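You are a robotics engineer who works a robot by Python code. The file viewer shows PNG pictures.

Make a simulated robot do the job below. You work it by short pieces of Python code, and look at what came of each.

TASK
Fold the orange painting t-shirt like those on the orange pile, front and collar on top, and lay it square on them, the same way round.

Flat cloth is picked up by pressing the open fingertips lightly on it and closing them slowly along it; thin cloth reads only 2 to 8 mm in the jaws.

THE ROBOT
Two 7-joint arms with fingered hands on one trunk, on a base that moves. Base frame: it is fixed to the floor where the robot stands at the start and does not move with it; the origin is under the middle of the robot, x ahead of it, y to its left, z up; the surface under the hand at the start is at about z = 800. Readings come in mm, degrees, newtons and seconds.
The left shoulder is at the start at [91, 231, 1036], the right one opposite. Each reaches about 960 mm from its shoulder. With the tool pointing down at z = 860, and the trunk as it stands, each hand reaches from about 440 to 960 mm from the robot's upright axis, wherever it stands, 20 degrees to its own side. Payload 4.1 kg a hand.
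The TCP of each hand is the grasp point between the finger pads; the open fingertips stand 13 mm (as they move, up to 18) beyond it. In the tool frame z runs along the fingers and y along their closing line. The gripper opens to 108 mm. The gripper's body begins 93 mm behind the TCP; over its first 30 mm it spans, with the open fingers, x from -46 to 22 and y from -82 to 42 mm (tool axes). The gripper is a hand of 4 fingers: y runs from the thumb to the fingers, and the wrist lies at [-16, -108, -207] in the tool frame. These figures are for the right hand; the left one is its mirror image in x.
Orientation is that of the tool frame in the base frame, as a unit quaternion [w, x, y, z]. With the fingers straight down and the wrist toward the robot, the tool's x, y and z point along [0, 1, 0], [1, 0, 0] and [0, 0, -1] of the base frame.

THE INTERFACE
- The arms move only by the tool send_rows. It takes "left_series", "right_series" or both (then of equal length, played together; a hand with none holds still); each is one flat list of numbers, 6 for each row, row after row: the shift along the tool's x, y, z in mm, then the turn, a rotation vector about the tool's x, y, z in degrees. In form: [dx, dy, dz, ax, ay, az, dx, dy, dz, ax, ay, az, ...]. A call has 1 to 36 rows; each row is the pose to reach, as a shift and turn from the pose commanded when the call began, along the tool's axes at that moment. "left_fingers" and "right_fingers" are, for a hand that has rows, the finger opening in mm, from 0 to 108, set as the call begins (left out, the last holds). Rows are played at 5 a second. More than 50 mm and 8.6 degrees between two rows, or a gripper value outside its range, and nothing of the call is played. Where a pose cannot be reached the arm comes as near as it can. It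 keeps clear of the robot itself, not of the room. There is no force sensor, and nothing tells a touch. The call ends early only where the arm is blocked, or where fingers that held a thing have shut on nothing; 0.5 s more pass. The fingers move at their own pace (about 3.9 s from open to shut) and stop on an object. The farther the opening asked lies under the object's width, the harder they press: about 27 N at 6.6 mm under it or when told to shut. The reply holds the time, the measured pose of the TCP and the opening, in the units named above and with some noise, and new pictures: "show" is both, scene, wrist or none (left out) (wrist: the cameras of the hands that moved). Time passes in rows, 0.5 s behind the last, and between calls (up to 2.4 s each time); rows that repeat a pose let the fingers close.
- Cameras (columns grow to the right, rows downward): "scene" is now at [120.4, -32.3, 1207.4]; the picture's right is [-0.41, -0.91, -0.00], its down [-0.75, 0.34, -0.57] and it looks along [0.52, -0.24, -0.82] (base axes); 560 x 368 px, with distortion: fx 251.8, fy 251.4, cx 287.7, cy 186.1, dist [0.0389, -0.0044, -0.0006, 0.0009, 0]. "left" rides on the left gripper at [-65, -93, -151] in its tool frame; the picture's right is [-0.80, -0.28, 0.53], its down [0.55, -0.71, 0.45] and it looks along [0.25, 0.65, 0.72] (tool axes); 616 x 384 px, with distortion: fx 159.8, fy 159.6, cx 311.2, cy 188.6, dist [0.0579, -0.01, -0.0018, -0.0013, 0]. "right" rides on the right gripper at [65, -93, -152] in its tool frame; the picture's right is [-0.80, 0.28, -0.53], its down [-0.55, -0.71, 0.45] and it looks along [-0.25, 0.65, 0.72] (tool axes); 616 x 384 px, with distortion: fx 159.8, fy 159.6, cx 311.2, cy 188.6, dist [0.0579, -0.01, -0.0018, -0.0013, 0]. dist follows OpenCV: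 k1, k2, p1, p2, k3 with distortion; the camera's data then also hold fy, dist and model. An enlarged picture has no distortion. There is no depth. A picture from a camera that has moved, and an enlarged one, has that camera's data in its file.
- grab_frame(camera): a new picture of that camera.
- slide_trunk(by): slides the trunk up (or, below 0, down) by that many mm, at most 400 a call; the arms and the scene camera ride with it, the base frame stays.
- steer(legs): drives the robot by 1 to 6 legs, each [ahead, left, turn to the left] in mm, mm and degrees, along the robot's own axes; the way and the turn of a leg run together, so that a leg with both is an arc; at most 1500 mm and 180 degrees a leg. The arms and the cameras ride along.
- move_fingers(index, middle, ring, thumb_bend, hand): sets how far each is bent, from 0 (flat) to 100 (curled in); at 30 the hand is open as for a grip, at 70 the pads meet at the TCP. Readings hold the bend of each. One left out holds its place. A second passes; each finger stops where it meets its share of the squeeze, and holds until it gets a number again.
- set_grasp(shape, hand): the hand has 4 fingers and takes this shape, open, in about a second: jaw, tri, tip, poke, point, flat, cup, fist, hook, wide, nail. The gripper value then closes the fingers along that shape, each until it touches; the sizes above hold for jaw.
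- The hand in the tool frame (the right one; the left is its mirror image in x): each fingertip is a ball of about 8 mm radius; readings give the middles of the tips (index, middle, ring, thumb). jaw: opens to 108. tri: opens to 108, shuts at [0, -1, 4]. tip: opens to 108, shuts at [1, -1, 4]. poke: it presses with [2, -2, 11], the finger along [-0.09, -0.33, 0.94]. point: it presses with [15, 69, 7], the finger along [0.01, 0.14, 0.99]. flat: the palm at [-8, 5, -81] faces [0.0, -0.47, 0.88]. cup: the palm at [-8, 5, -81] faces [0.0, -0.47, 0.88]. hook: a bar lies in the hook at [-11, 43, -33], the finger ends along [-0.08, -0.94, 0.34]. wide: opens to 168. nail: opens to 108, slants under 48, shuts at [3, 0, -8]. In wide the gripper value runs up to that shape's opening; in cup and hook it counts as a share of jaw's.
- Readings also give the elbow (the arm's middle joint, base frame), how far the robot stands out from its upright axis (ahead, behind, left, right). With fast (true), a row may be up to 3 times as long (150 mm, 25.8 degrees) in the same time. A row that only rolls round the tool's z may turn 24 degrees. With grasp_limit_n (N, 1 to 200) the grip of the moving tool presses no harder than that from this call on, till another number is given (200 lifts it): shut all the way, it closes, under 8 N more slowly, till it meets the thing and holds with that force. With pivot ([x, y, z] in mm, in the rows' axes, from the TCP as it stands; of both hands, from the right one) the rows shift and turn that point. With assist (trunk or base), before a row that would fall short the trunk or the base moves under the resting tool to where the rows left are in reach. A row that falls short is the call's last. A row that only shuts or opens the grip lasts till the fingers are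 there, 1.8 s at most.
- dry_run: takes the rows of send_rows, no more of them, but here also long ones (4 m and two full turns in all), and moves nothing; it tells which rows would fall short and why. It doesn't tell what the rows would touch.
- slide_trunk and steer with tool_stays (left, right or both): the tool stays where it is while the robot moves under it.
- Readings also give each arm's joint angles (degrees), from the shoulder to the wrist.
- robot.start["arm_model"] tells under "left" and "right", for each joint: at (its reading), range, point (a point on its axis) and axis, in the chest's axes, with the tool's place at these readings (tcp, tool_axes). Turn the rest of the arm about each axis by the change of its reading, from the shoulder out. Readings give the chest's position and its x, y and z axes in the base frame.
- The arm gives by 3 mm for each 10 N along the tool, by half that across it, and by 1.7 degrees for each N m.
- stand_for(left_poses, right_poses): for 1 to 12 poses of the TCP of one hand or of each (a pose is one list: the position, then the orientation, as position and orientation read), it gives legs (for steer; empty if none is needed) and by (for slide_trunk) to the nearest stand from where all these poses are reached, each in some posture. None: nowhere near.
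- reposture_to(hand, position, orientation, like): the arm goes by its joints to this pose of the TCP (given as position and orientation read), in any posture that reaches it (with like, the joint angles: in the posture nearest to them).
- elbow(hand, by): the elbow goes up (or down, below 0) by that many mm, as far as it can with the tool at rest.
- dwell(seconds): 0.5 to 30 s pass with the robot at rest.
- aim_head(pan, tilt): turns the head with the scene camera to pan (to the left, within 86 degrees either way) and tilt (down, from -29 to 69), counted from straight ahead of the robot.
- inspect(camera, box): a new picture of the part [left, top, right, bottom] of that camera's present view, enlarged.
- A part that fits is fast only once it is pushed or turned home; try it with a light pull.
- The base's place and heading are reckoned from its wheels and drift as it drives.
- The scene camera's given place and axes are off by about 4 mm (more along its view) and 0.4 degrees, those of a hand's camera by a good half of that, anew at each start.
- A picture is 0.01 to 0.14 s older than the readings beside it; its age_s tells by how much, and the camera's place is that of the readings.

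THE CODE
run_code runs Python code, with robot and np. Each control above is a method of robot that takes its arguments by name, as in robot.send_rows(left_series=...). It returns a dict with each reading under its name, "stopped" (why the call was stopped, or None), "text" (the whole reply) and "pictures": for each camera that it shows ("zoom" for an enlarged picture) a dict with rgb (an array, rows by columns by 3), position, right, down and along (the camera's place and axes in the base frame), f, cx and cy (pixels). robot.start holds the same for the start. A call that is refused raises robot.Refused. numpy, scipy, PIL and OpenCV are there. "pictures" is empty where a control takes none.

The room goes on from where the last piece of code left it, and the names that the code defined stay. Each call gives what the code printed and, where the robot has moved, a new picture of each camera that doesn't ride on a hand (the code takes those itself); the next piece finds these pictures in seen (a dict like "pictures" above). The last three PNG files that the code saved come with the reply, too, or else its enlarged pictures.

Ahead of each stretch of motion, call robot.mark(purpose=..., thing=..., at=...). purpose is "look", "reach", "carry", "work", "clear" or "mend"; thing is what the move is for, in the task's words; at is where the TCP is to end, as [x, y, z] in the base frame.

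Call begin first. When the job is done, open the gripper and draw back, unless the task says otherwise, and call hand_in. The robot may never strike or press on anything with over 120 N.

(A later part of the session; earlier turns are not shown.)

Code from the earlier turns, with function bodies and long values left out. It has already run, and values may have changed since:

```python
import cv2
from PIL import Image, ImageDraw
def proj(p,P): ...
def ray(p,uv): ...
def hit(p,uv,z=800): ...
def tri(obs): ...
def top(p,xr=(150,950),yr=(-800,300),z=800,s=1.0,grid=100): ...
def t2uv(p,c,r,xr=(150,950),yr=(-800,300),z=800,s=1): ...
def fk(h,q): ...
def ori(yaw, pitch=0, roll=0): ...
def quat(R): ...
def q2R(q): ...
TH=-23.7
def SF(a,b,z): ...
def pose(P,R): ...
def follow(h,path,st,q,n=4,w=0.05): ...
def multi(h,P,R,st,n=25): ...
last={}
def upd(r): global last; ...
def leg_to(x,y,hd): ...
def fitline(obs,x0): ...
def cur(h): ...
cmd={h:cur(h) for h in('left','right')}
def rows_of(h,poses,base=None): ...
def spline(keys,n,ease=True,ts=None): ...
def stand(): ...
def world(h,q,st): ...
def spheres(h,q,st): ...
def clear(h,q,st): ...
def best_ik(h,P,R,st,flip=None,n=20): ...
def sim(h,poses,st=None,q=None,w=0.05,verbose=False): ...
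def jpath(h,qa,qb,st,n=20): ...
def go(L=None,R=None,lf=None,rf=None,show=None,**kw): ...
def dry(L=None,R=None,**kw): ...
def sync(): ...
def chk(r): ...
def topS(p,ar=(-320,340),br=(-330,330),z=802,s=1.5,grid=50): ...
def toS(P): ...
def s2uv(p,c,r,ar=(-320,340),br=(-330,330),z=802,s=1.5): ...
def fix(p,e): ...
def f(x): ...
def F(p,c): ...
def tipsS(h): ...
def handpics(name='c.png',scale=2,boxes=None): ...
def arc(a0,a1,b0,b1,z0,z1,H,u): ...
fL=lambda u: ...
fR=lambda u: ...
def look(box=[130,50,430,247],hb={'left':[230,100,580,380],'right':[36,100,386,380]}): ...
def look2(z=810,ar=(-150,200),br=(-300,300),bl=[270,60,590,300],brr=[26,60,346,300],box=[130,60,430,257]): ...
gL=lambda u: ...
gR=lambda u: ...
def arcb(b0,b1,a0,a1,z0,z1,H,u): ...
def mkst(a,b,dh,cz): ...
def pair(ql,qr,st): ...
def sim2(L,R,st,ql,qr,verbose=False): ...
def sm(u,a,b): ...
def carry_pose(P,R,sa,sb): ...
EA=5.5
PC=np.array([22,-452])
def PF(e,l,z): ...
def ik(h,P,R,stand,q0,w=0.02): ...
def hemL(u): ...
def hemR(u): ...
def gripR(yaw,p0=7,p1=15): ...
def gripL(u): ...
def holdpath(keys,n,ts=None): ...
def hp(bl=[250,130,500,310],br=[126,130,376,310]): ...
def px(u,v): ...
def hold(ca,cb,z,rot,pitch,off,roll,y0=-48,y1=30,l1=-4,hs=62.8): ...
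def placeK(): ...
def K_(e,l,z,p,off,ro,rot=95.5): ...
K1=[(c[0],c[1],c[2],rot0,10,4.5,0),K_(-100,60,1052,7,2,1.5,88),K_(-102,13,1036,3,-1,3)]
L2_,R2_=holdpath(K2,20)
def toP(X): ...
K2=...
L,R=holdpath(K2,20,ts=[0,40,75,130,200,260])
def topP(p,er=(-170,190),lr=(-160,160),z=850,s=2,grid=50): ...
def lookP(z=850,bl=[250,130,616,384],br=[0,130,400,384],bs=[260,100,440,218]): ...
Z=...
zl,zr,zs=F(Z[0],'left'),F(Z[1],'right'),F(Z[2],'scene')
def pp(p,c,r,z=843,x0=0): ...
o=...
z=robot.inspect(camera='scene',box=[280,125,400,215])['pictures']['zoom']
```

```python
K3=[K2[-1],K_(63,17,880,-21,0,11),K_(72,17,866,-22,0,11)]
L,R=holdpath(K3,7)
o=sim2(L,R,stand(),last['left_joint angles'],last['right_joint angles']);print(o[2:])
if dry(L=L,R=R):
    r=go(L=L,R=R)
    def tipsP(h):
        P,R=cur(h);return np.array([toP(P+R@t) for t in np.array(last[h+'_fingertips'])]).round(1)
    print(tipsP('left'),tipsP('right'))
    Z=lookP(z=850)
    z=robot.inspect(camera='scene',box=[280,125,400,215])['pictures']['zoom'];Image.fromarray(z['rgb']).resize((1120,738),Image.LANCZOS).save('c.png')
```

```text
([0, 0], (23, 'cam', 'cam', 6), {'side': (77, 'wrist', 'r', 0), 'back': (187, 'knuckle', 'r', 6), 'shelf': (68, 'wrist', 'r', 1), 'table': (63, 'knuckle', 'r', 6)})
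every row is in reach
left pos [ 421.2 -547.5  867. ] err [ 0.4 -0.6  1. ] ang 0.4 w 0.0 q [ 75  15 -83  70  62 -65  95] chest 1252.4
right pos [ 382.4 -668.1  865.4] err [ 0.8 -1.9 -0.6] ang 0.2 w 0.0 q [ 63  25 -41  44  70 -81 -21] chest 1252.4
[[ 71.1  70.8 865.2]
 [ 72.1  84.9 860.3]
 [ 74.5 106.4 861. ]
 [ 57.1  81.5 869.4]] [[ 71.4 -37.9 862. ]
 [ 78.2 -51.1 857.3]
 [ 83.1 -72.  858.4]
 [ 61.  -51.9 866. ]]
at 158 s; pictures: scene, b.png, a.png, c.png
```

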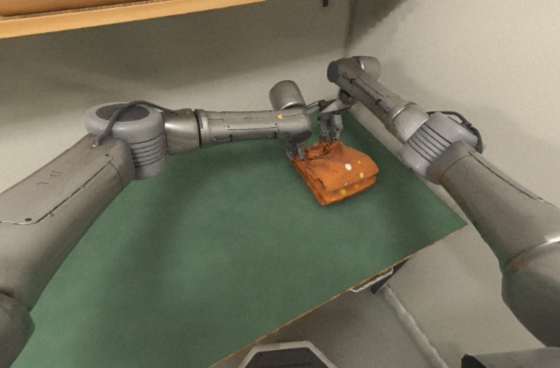

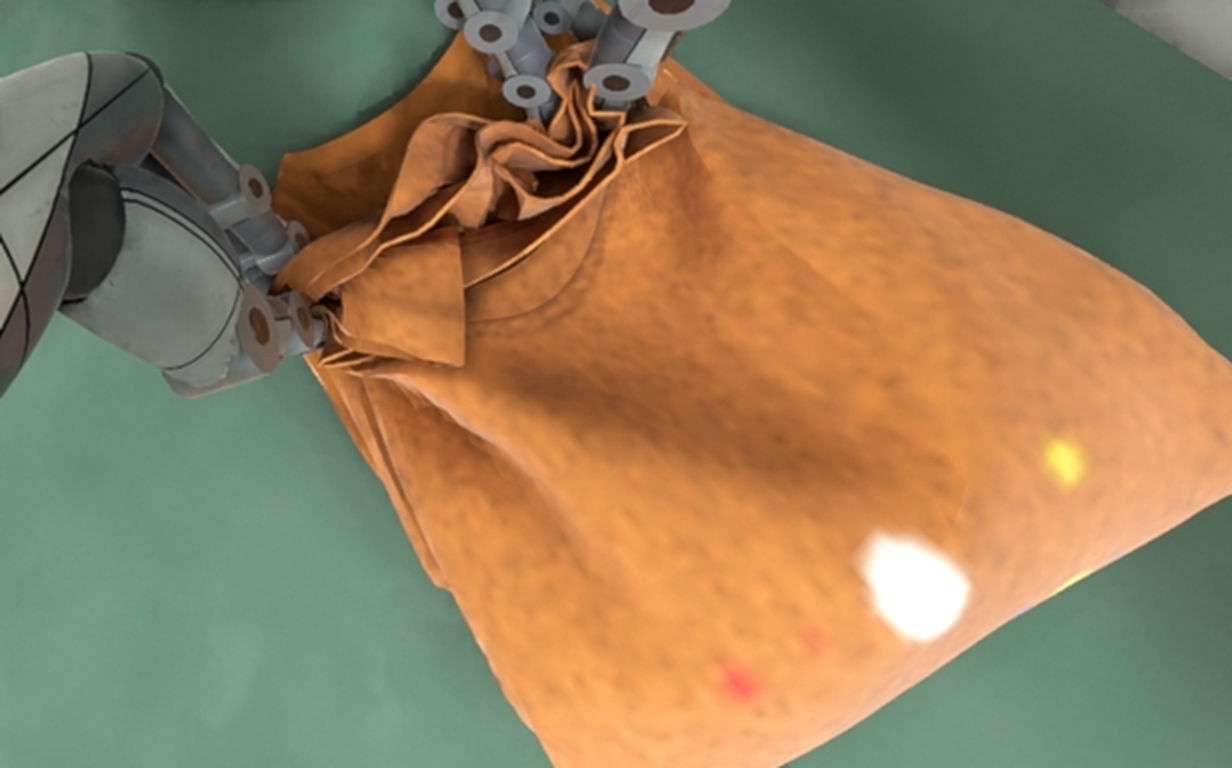

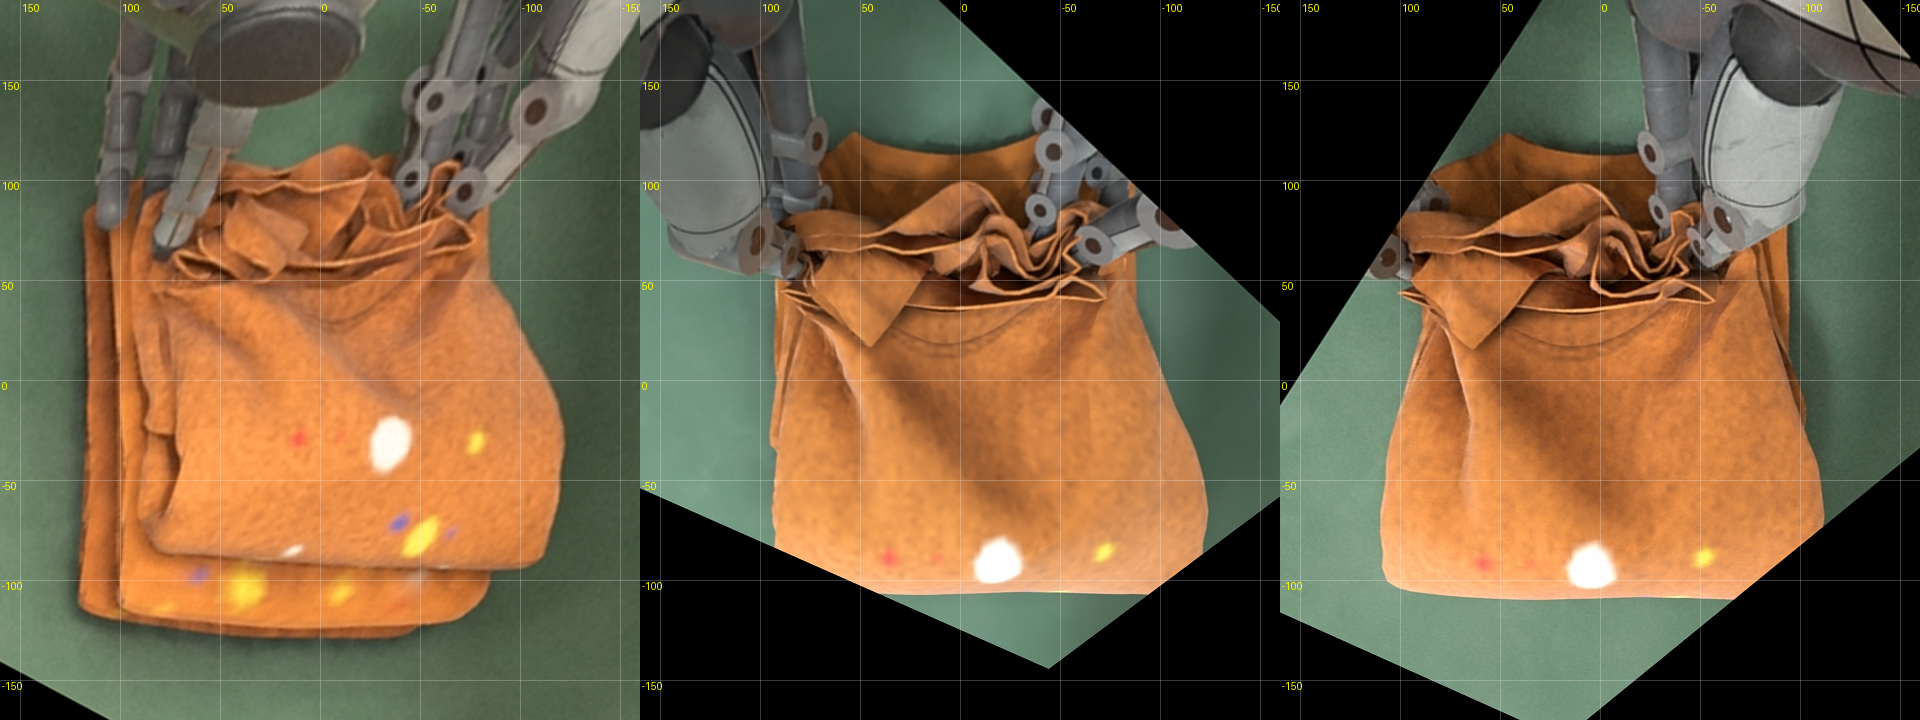

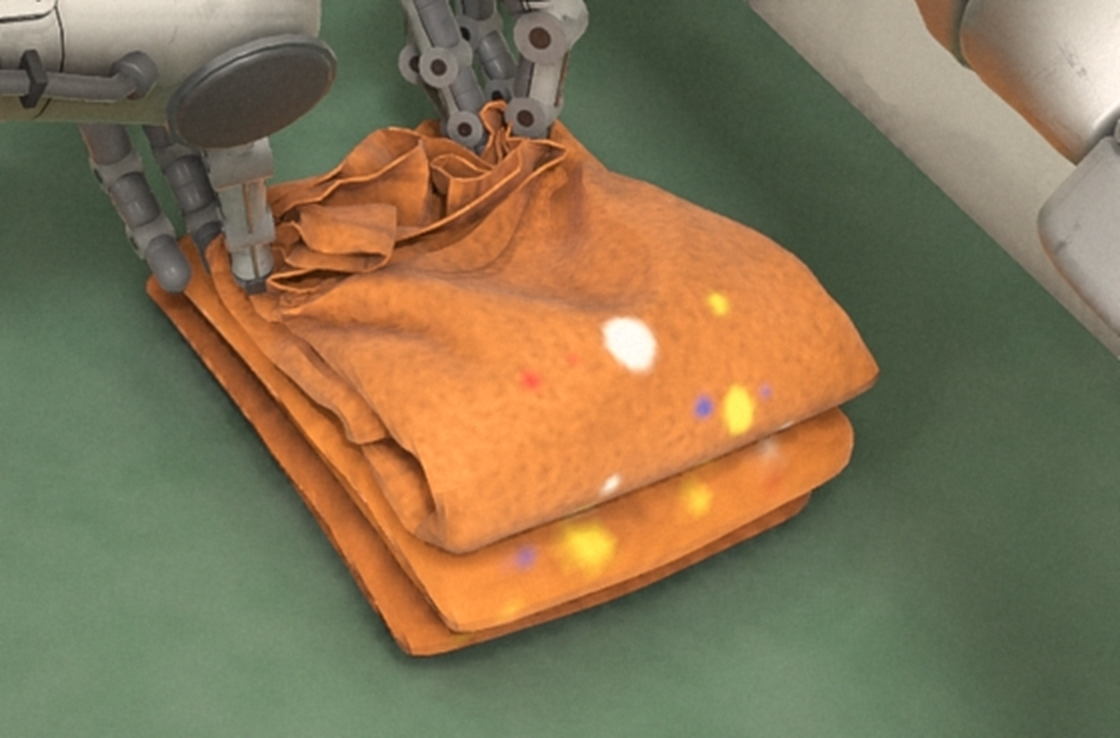

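```python
robot.mark(purpose='clear',thing='folded orange t-shirt on the pile',at=[float(v) for v in PF(92,80,872)])
def HP(e,l,z,yaw,p,ro):return (PF(e,l,z),ori(TH+yaw,p,ro))
print(toP(cmd['left'][0]),toP(cmd['right'][0]))
pl=spline([cmd['left'],HP(80,80,868,-4,-16,-10),HP(90,80,870,-4,-8,-9)],10)
pr=spline([cmd['right'],HP(80,-44,868,30,-17,10),HP(90,-42,870,27,-9,9)],10)
o=sim2(pl,pr,stand(),last['left_joint angles'],last['right_joint angles']);print(o[2:])
if dry(L=pl,R=pr):
    r=go(L=pl,R=pr,lf=45,rf=45)
    print(tipsP('left'),tipsP('right'))
    Z=lookP(z=855)
    z=robot.inspect(camera='scene',box=[280,125,400,215])['pictures']['zoom'];Image.fromarray(z['rgb']).resize((1120,738),Image.LANCZOS).save('c.png')
```

```text
[ 72.   79.8 866. ] [ 72.  -45.8 866. ]
([0, 0], (24, 'cam', 'cam', 0), {'side': (71, 'wrist', 'r', 9), 'back': (179, 'knuckle', 'r', 8), 'shelf': (80, 'wrist', 'r', 0), 'table': (64, 'knuckle', 'r', 0)})
every row is in reach
left pos [ 438.2 -552.8  870.2] err [ 0.3 -0.5  0.2] ang 0.2 w 45.8 q [ 76  16 -89  74  48 -66 104] chest 1252.5
right pos [ 399.9 -669.2  868.8] err [ 0.1 -1.  -1.2] ang 0.2 w 45.8 q [ 55  29 -36  60  68 -72 -17] chest 1252.5
[[118.1  64.8 863.7]
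 [120.9  84.5 861.1]
 [125.  101.9 862.7]
 [ 60.2  87.6 870.9]] [[113.9 -23.9 861.9]
 [120.  -42.1 858.5]
 [128.6 -58.5 859.5]
 [ 62.7 -56.8 870.8]]
at 161 s; pictures: scene, b.png, a.png, c.png
```

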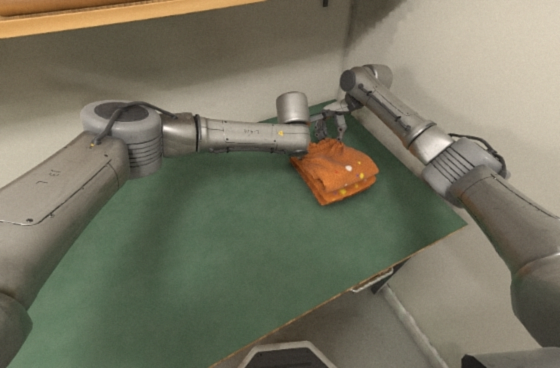

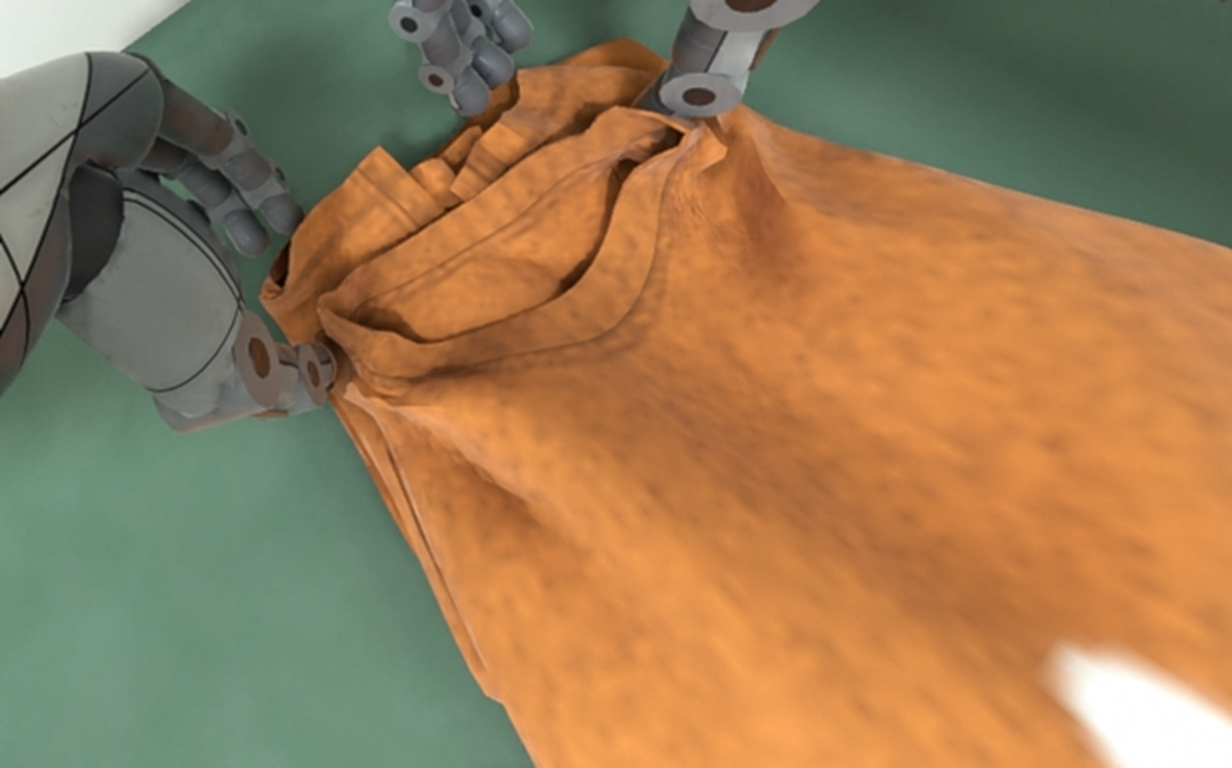

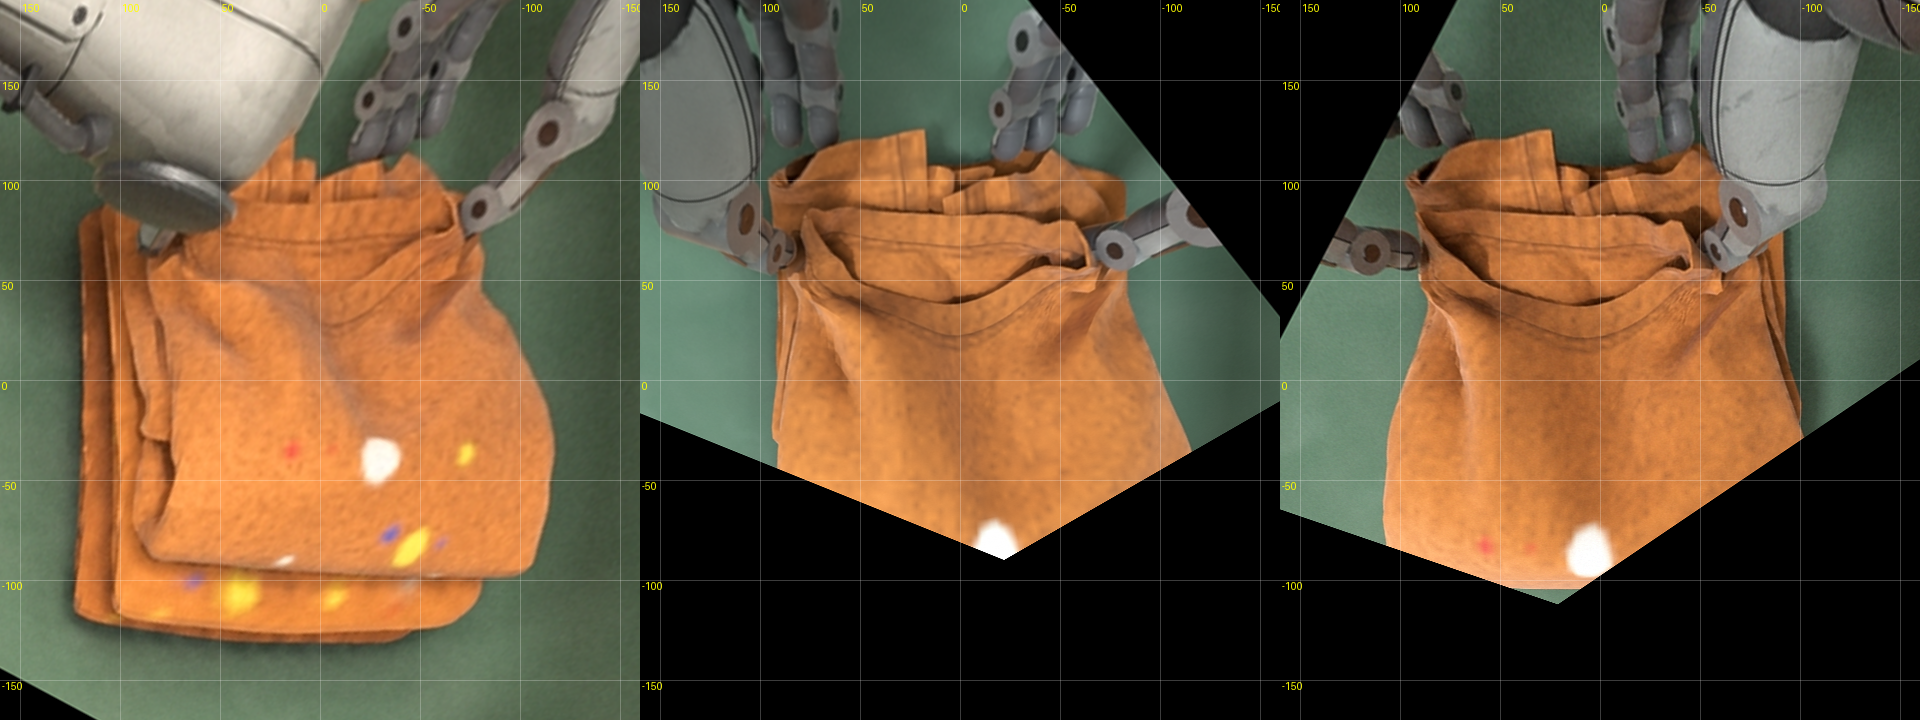

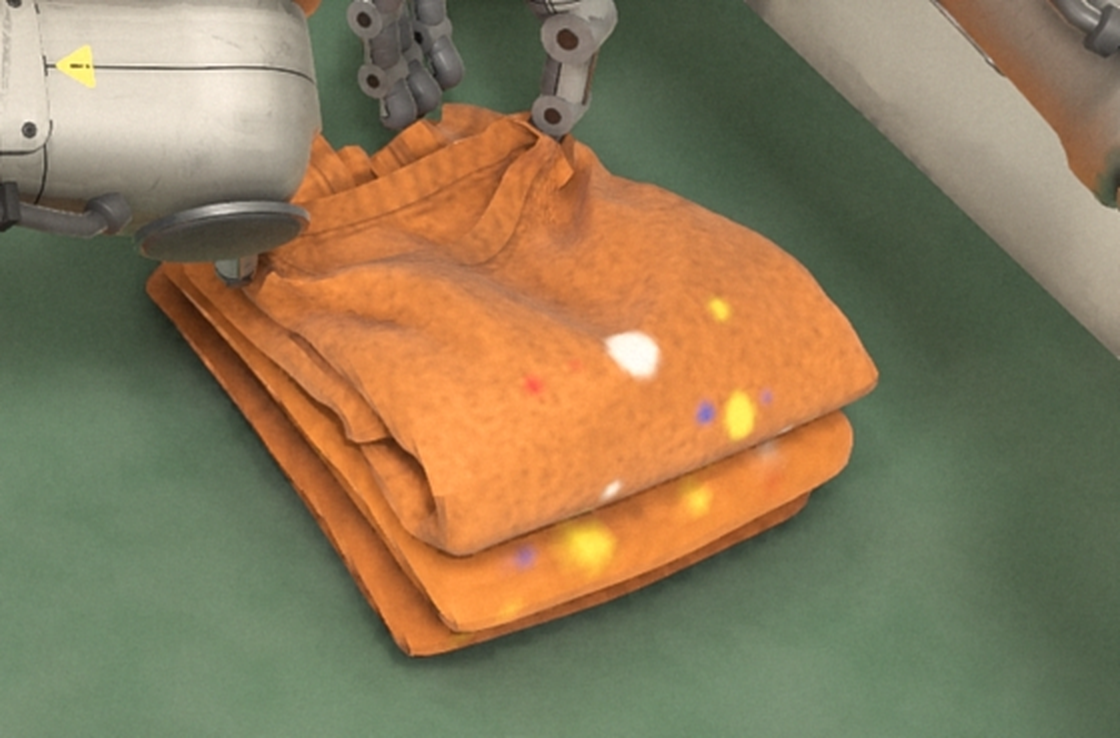

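```python
A1=robot.inspect(camera='left',box=[310,175,410,260])['pictures']['zoom'];A2=robot.inspect(camera='left',box=[380,125,500,210])['pictures']['zoom']
B1=robot.inspect(camera='right',box=[170,115,290,200])['pictures']['zoom'];B2=robot.inspect(camera='right',box=[220,180,340,265])['pictures']['zoom']
Image.fromarray(np.vstack([np.hstack([A1['rgb'],A2['rgb']]),np.hstack([B1['rgb'],B2['rgb']])])).save('a.png')
Image.fromarray(Z[1]['rgb']).resize((1232,768),Image.LANCZOS).save('b.png')
z=robot.inspect(camera='scene',box=[295,150,365,205])['pictures']['zoom'];Image.fromarray(z['rgb']).resize((1120,738),Image.LANCZOS).save('c.png');Zs=z
```

```text
at 161 s; pictures: a.png, b.png, c.png
```

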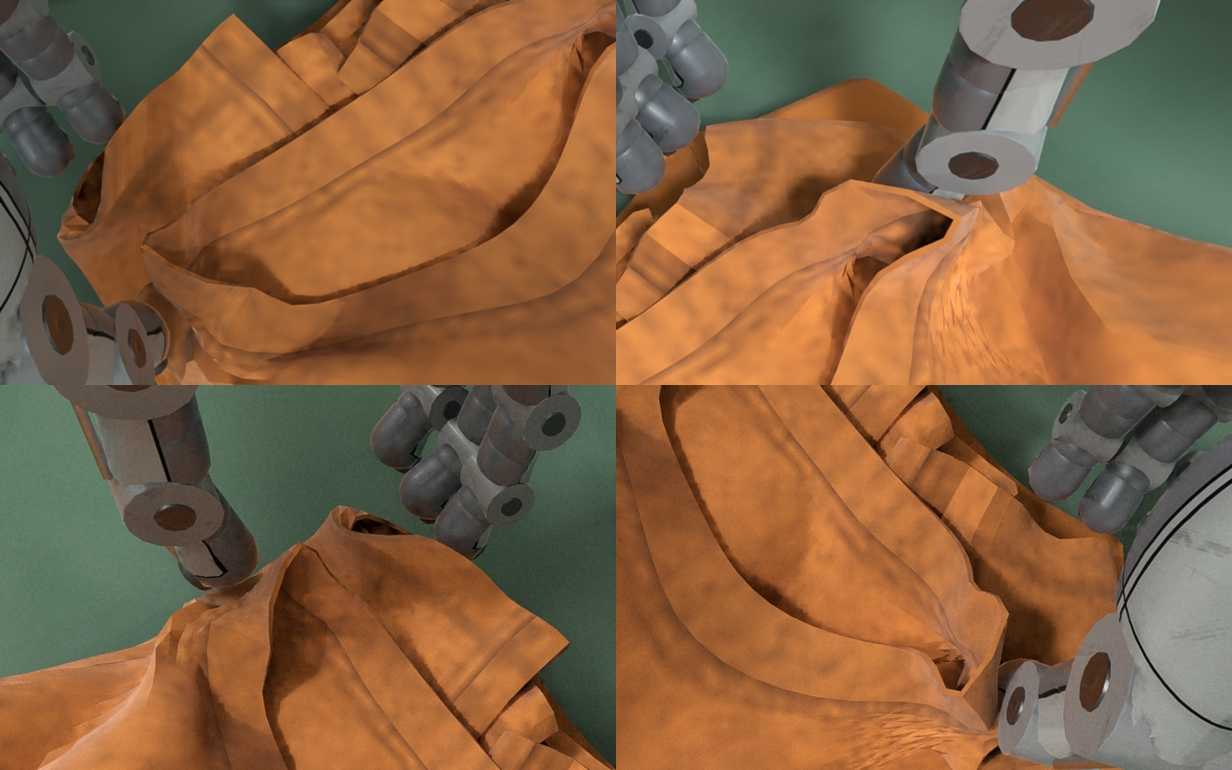

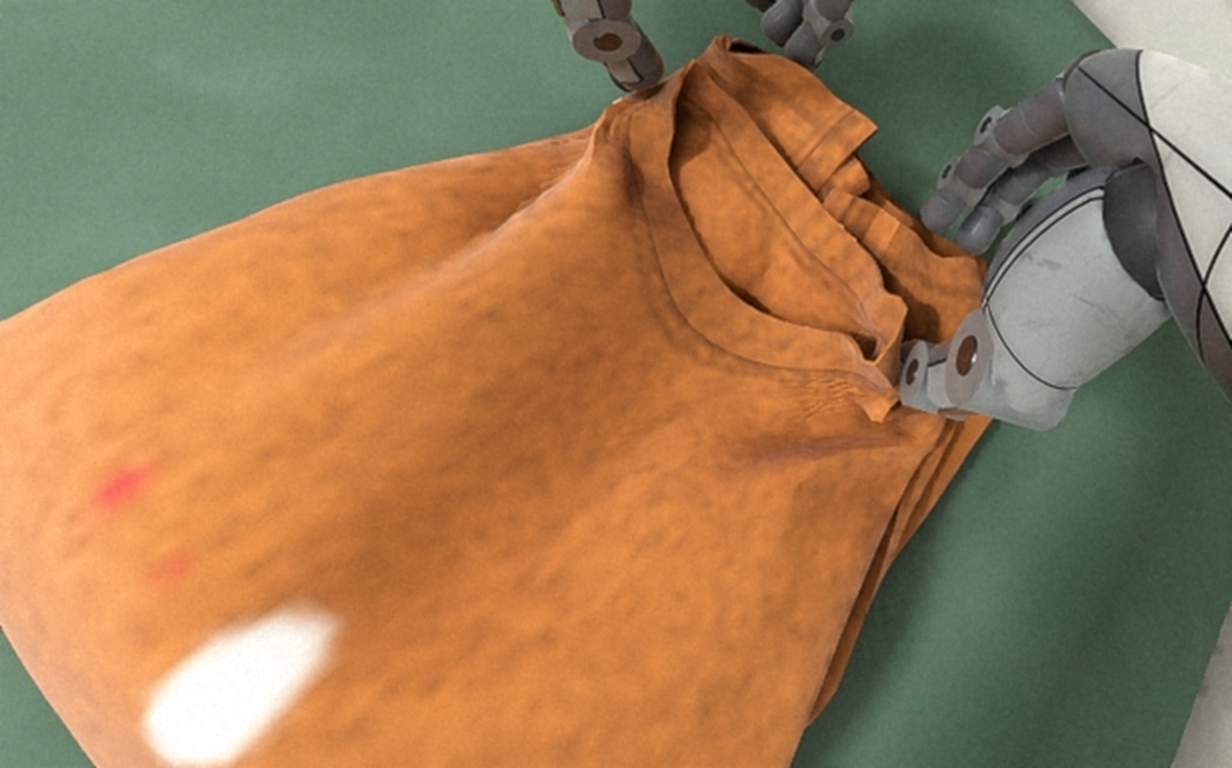

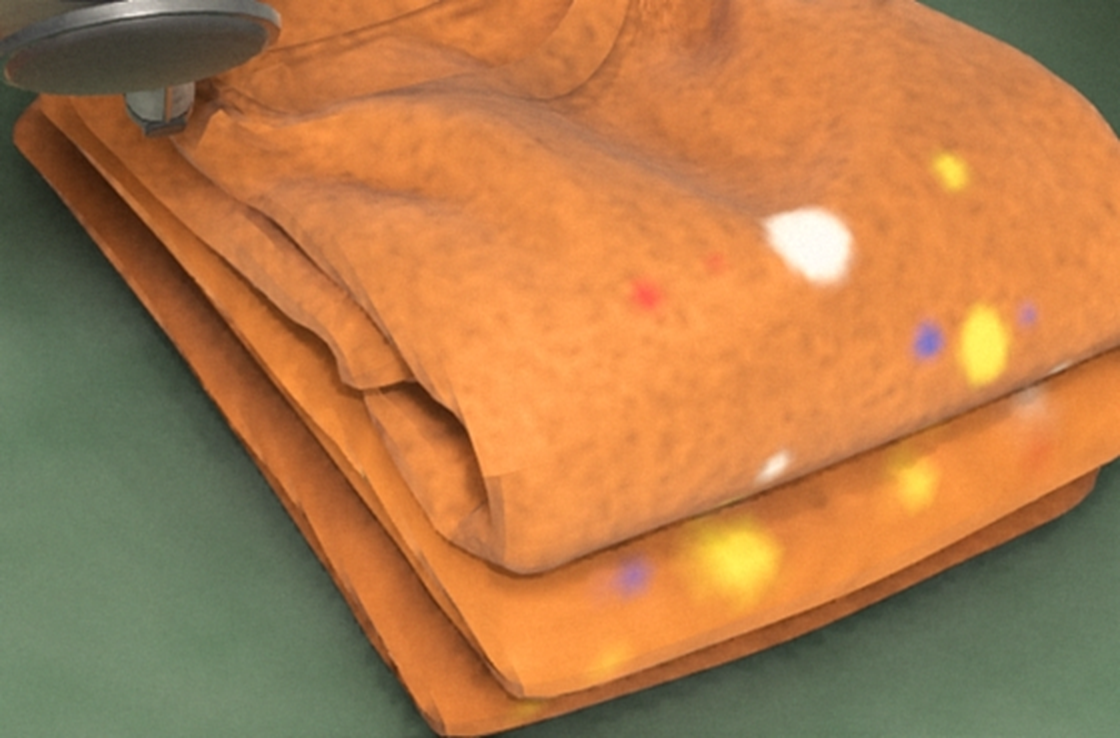

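```python
pl=spline([cmd['left'],HP(100,88,876,-4,-5,-8),HP(104,92,895,-4,0,-7),HP(88,84,915,-4,3,-7)],10)
pr=spline([cmd['right'],HP(102,-54,876,25,-5,8),HP(106,-60,895,22,0,7),HP(90,-62,915,20,3,7)],10)
o=sim2(pl,pr,stand(),last['left_joint angles'],last['right_joint angles']);print(o[2:])
if dry(L=pl,R=pr):
    r=go(L=pl,R=pr)
    Z=lookP(z=858,bl=[280,150,580,384],br=[36,150,356,384])
```

```text
([0, 0], (35, 'cam', 'cam', 0), {'side': (54, 'wrist', 'r', 8), 'back': (170, 'knuckle', 'r', 3), 'shelf': (92, 'upper', 'l', 9), 'table': (80, 'knuckle', 'r', 0)})
every row is in reach
left pos [ 436.8 -548.7  914.9] err [-0.5 -0.8 -0.1] ang 0.3 w 45.8 q [ 79  18 -91  83  38 -73 112] chest 1252.7
right pos [ 393.2 -687.7  914.5] err [-0.4 -0.5 -0.5] ang 0.2 w 45.8 q [ 48  35 -29  76  64 -65  -8] chest 1252.7
at 164 s; pictures: scene, b.png, c.png, a.png
```

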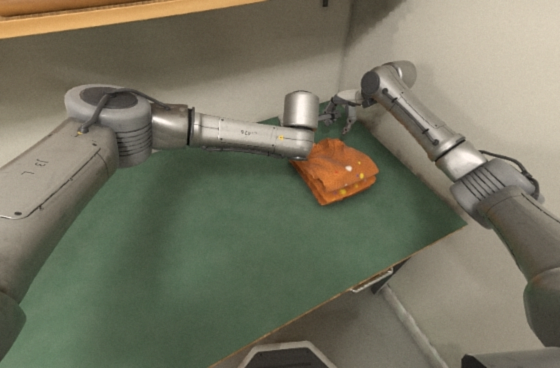

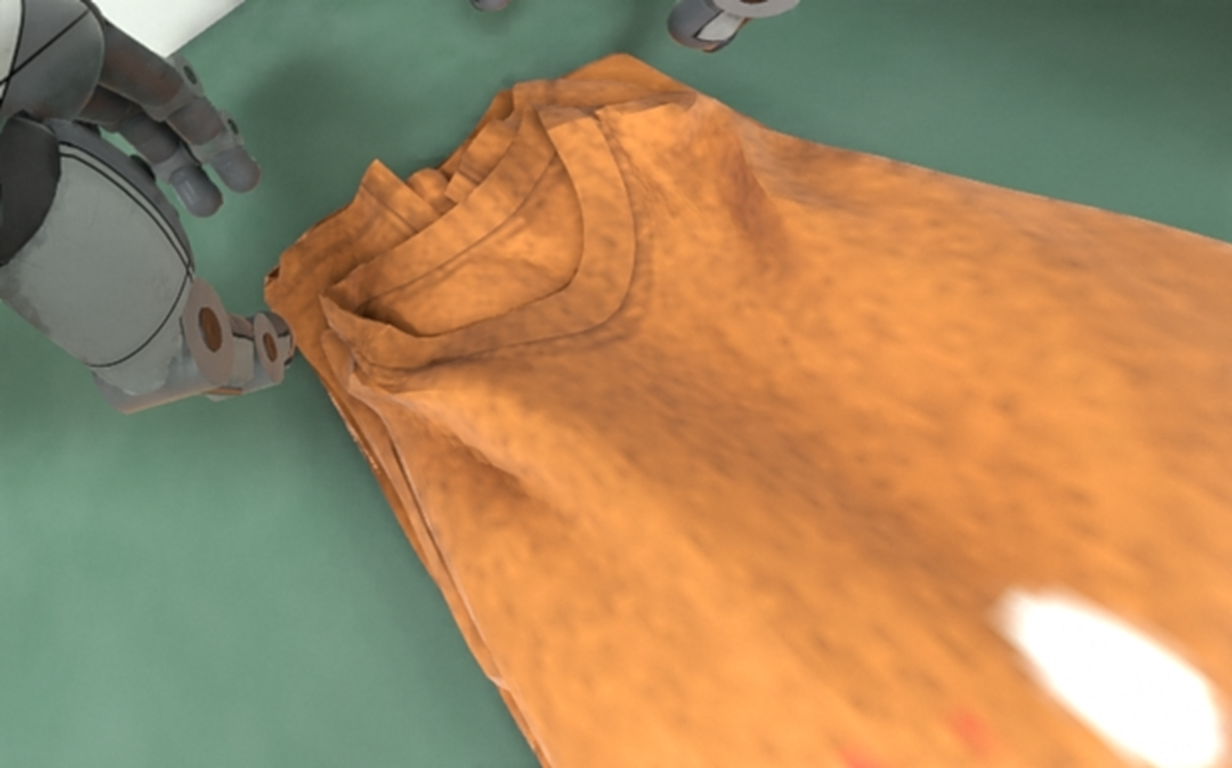

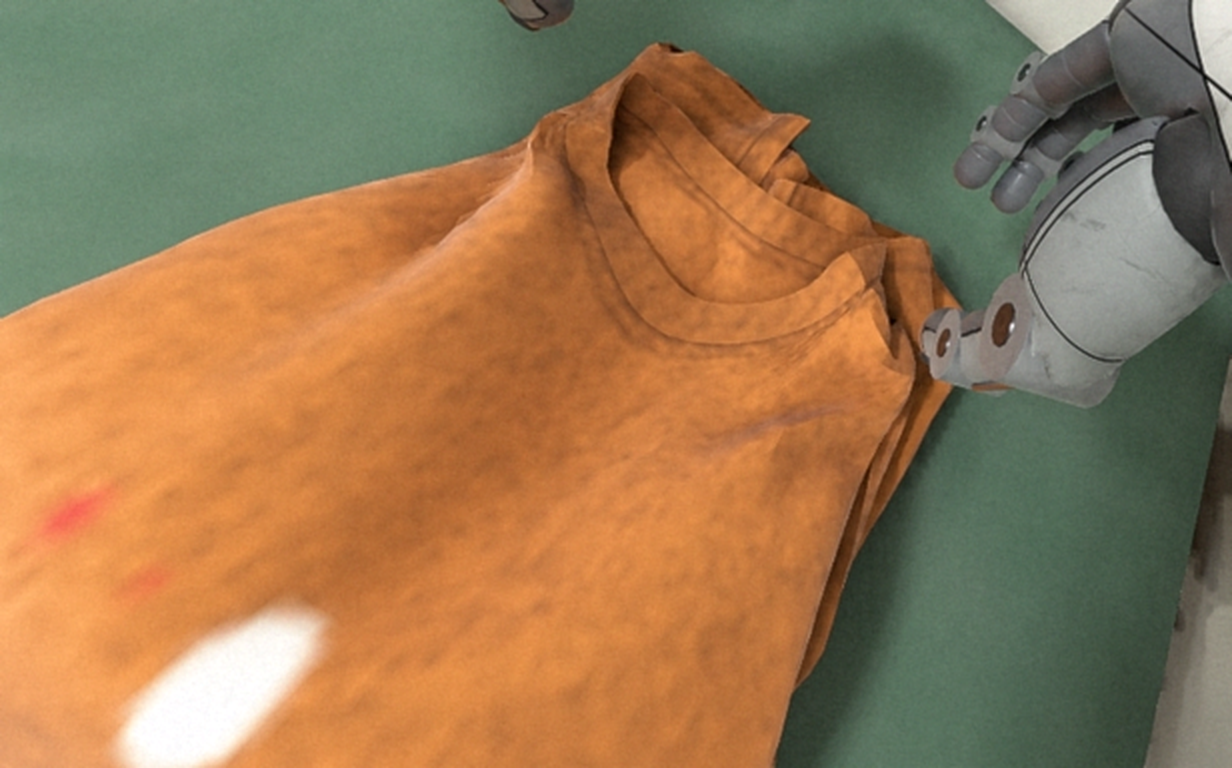

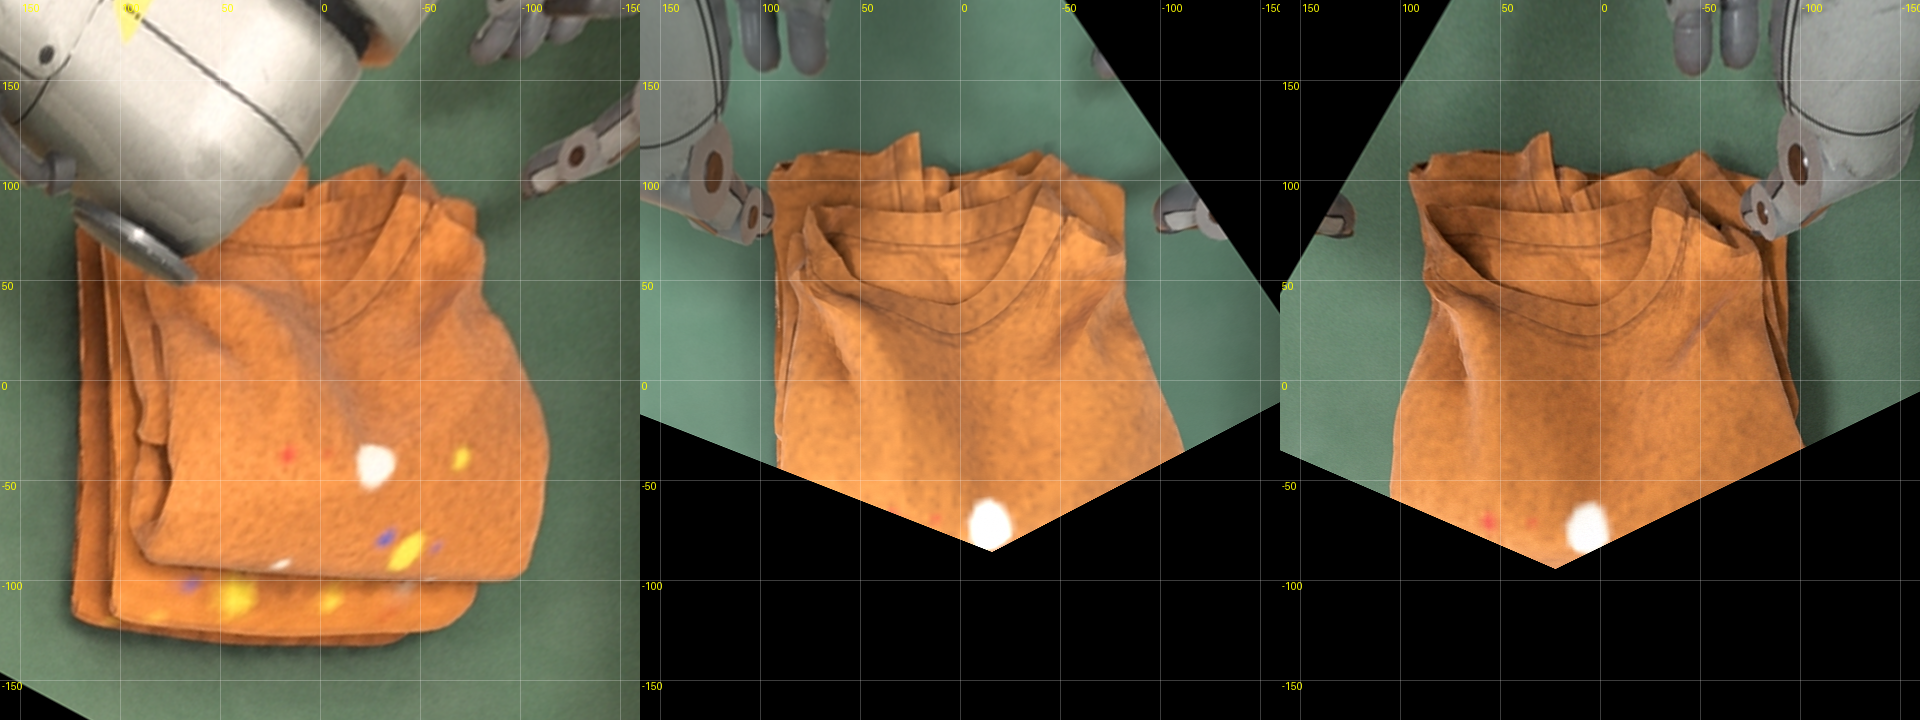

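```python
from scipy import ndimage as ndi
def warpP(p,z,er,lr,s):
    As=np.arange(er[1],er[0],-1/s);Bs=np.arange(lr[1],lr[0],-1/s)
    A,B=np.meshgrid(As,Bs,indexing='ij');O=PF(0,0,z);ue=PF(1,0,z)-O;ul=PF(0,1,z)-O
    uv=np.nan_to_num(proj(p,O+A[...,None]*ue+B[...,None]*ul).astype(np.float32),nan=-10)
    return cv2.remap(p['rgb'],uv[...,0],uv[...,1],cv2.INTER_LINEAR).astype(np.float32)
def sweep(p1,p2,er=(-130,160),lr=(-125,125),zs=np.arange(800,912,1.5),s=1.5,sig=7):
    best=None
    cost=[];cols=[]
    for z in zs:
        a=warpP(p1,z,er,lr,s);b=warpP(p2,z,er,lr,s);m=(a.sum(2)>0)&(b.sum(2)>0)
        ga=np.log(a.mean(2)+5);gb=np.log(b.mean(2)+5)
        ga=ndi.gaussian_filter(ga,1)-ndi.gaussian_filter(ga,5);gb=ndi.gaussian_filter(gb,1)-ndi.gaussian_filter(gb,5)
        ga=np.tanh(ga/0.03);gb=np.tanh(gb/0.03)
        c=ndi.gaussian_filter(ga*gb,sig)/np.sqrt(ndi.gaussian_filter(ga*ga,sig)*ndi.gaussian_filter(gb*gb,sig)+1e-6)
        cost.append(np.where(m,c,-1));cols.append(a.astype(np.uint8))
    cost=np.array(cost);k=cost.argmax(0);H=zs[k];Q=cost.max(0)
    I,J=np.indices(k.shape);col=np.array(cols)[k,I,J]
    return H,Q,col,er,lr,s
def showH(o,name='a.png',step=20):
    H,Q,col,er,lr,s=o
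    hm=cv2.applyColorMap(np.clip((H-820)/80*255,0,255).astype(np.uint8),cv2.COLORMAP_JET)[...,::-1].copy();hm[Q<0.45]=0
    ims=[]
    for im in(col,hm):
        im=Image.fromarray(im).resize((im.shape[1]*2,im.shape[0]*2),Image.BILINEAR);d=ImageDraw.Draw(im,'RGBA')
        for x in range(-150,201,50):
            r=(er[1]-x)*s*2;d.line([(0,r),(im.size[0],r)],fill=(255,255,255,70));d.text((2,r),str(x),fill=(255,255,0,255))
            c=(lr[1]-x)*s*2;d.line([(c,0),(c,im.size[1])],fill=(255,255,255,70));d.text((c+2,2),str(x),fill=(255,255,0,255))
        ims.append(np.array(im))
    Image.fromarray(np.hstack(ims)).save(name)
    ls=list(range(90,-101,-15));print('e\\l ',' '.join('%4d'%l for l in ls))
    for e in range(int(er[1]//10*10-20),int(er[0]),-step):
        i=int((er[1]-e)*s);print('%4d'%e,' '.join('%4d'%H[i,int((lr[1]-l)*s)] if Q[i,int((lr[1]-l)*s)]>0.45 else '   .' for l in ls))
o=sweep(F(Z[0],'left'),F(Z[1],'right'));showH(o,step=10)
```

```text
e\l    90   75   60   45   30   15    0  -15  -30  -45  -60  -75  -90
 140    .    .  821    .    .    .    .  827  803  822    .  848    .
 130    .  800  833    .  863    .    .  839    .    .    .    .  810
 120    .  857  857  857  867  869    .  851    .  854  845  839    .
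 110  863  863  860  858  864  867  860  858  858  855  849  843    .
 100  854  864  858  857  863  866    .  866  860    .  852    .    .
  90  855  863  857  860  863  866  822  867    .  815    .    .    .
  80    .    .  879  864  861  866  869  866  875  815  864    .    .
  70    .  882  801  861  861  861  864  863  873  843    .  845    .
  60    .  879  878  861  860  858  860  858  863  869  873    .    .
  50    .    .  873  867  863  858  857  858  861  864  872  861    .
  40    .    .  875  870  869  870  857  858  860  863    .  863    .
  30  800    .  876  878    .  867  860  858  861  864  873  828  804
  20  857  870  875  884  881  873  861  860  864  876  876  830  807
  10  863    .  878  887  884  878  866  864  869  879  881  873    .
   0  867  879  881  885  890  878    .  867  873  884  885    .  875
 -10  875    .  887  885  893    .    .    .  878  887    .    .  876
 -20  878  887  890  894  896  888  879  875  881    .  891  852  878
 -30    .    .  891    .  896    .    .  881    .    .  891  888  882
 -40    .    .    .  894  896  894  885  884    .  893  888  885    .
 -50    .    .    .    .    .  896  891  894  893  890  878    .    .
 -60    .    .    .    .    .    .  893  896  891    .    .    .    .
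 -70    .    .    .    .    .  821  848  887    .    .    .    .    .
 -80    .    .    .    .    .  800    .    .    .    .    .    .    .
 -90    .    .    .    .    .    .    .    .    .    .    .    .    .
-100    .    .    .    .    .    .    .    .    .    .    .    .    .
-110    .    .    .    .    .    .    .    .    .    .    .    .    .
-120    .    .    .    .    .    .    .    .    .    .    .    .    .
at 164 s; pictures: a.png
```

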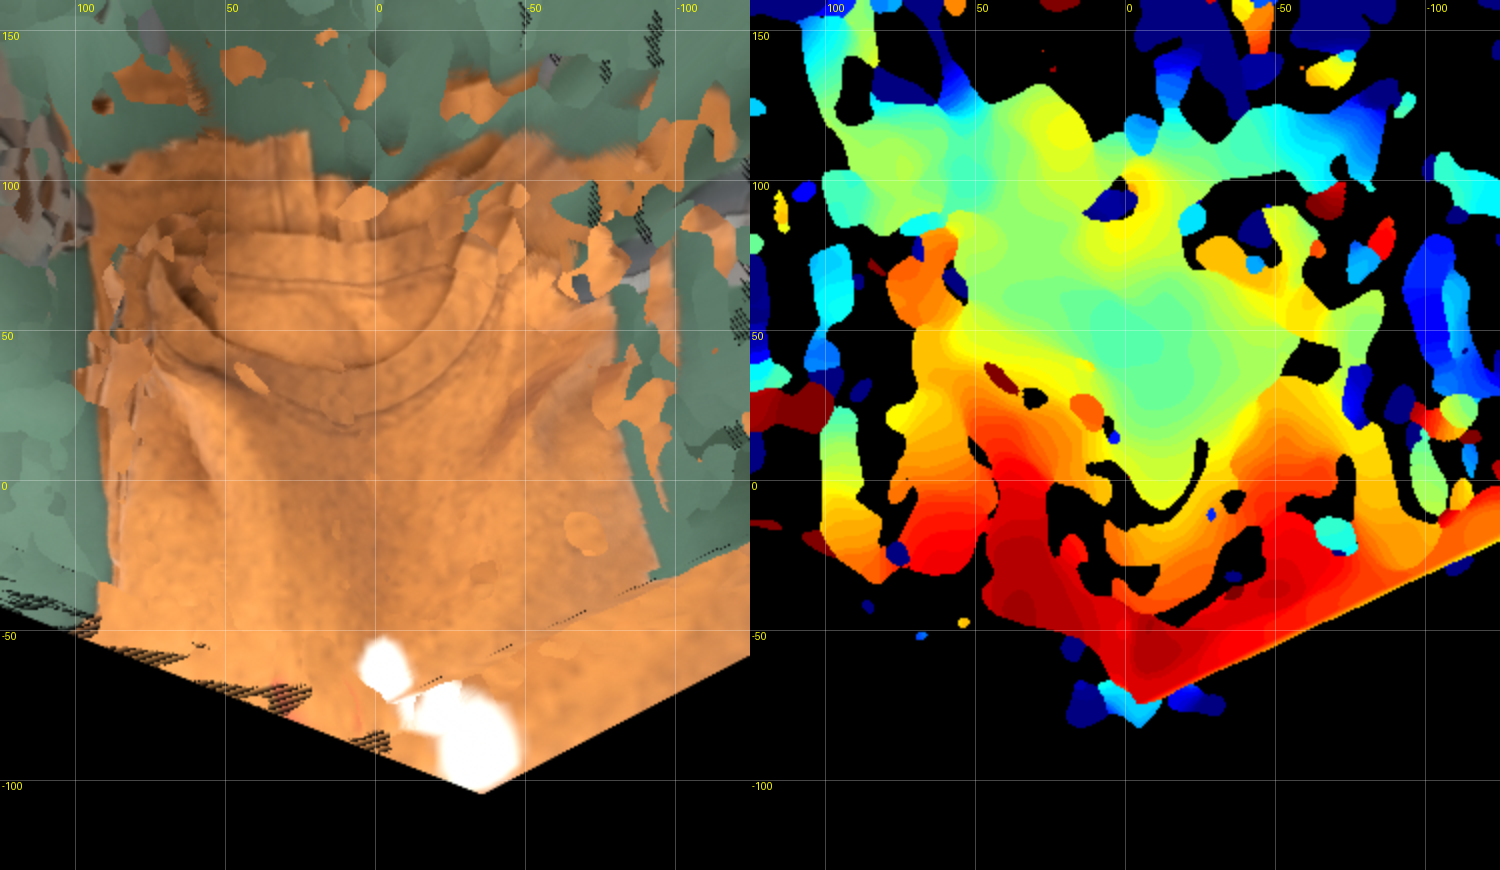

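```python
robot.mark(purpose='mend',thing='collar of the orange t-shirt, which lies short of the hem',at=[float(v) for v in PF(66,68,876)])
aL=HP(65,68,876,0,6,-10);aR=HP(71,-48,872,15,6,10)
pl=spline([cmd['left'],HP(66,70,896,-1,5,-9),aL],8)
pr=spline([cmd['right'],HP(72,-50,893,16,5,9),aR],8)
o=sim2(pl,pr,stand(),last['left_joint angles'],last['right_joint angles']);print(o[2:])
if dry(L=pl,R=pr):
    r=go(L=pl,R=pr,lf=33,rf=33)
    print(tipsP('left'),tipsP('right'))
    def four():
        A1=robot.inspect(camera='left',box=[285,165,395,260])['pictures']['zoom'];A2=robot.inspect(camera='left',box=[370,115,500,210])['pictures']['zoom']
        B1=robot.inspect(camera='right',box=[160,105,290,200])['pictures']['zoom'];B2=robot.inspect(camera='right',box=[220,165,340,265])['pictures']['zoom']
        Image.fromarray(np.vstack([np.hstack([A1['rgb'],A2['rgb']]),np.hstack([B1['rgb'],B2['rgb']])])).save('d.png')
    four()
```

```text
([0, 0], (20, 'cam', 'cam', 5), {'side': (56, 'wrist', 'r', 0), 'back': (194, 'knuckle', 'r', 0), 'shelf': (94, 'upper', 'l', 0), 'table': (88, 'knuckle', 'r', 7)})
every row is in reach
left pos [ 410.2 -556.7  876.3] err [-0.3 -0.8  0.3] ang 0.1 w 32.5 q [ 75  14 -94  80  31 -75 121] chest 1253.4
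right pos [ 380.4 -669.1  871.7] err [ 0.5 -1.1 -0.3] ang 0.2 w 32.3 q [ 40  34 -28  80  60 -59  -4] chest 1253.4
[[ 88.1  55.  876.4]
 [ 90.4  73.8 872.9]
 [ 93.5  91.9 874.6]
 [ 40.5  70.9 871.3]] [[ 94.  -36.  872.2]
 [ 97.8 -53.4 869.6]
 [100.9 -72.  869.3]
 [ 47.9 -54.1 865.5]]
at 168 s; pictures: scene, d.png
```

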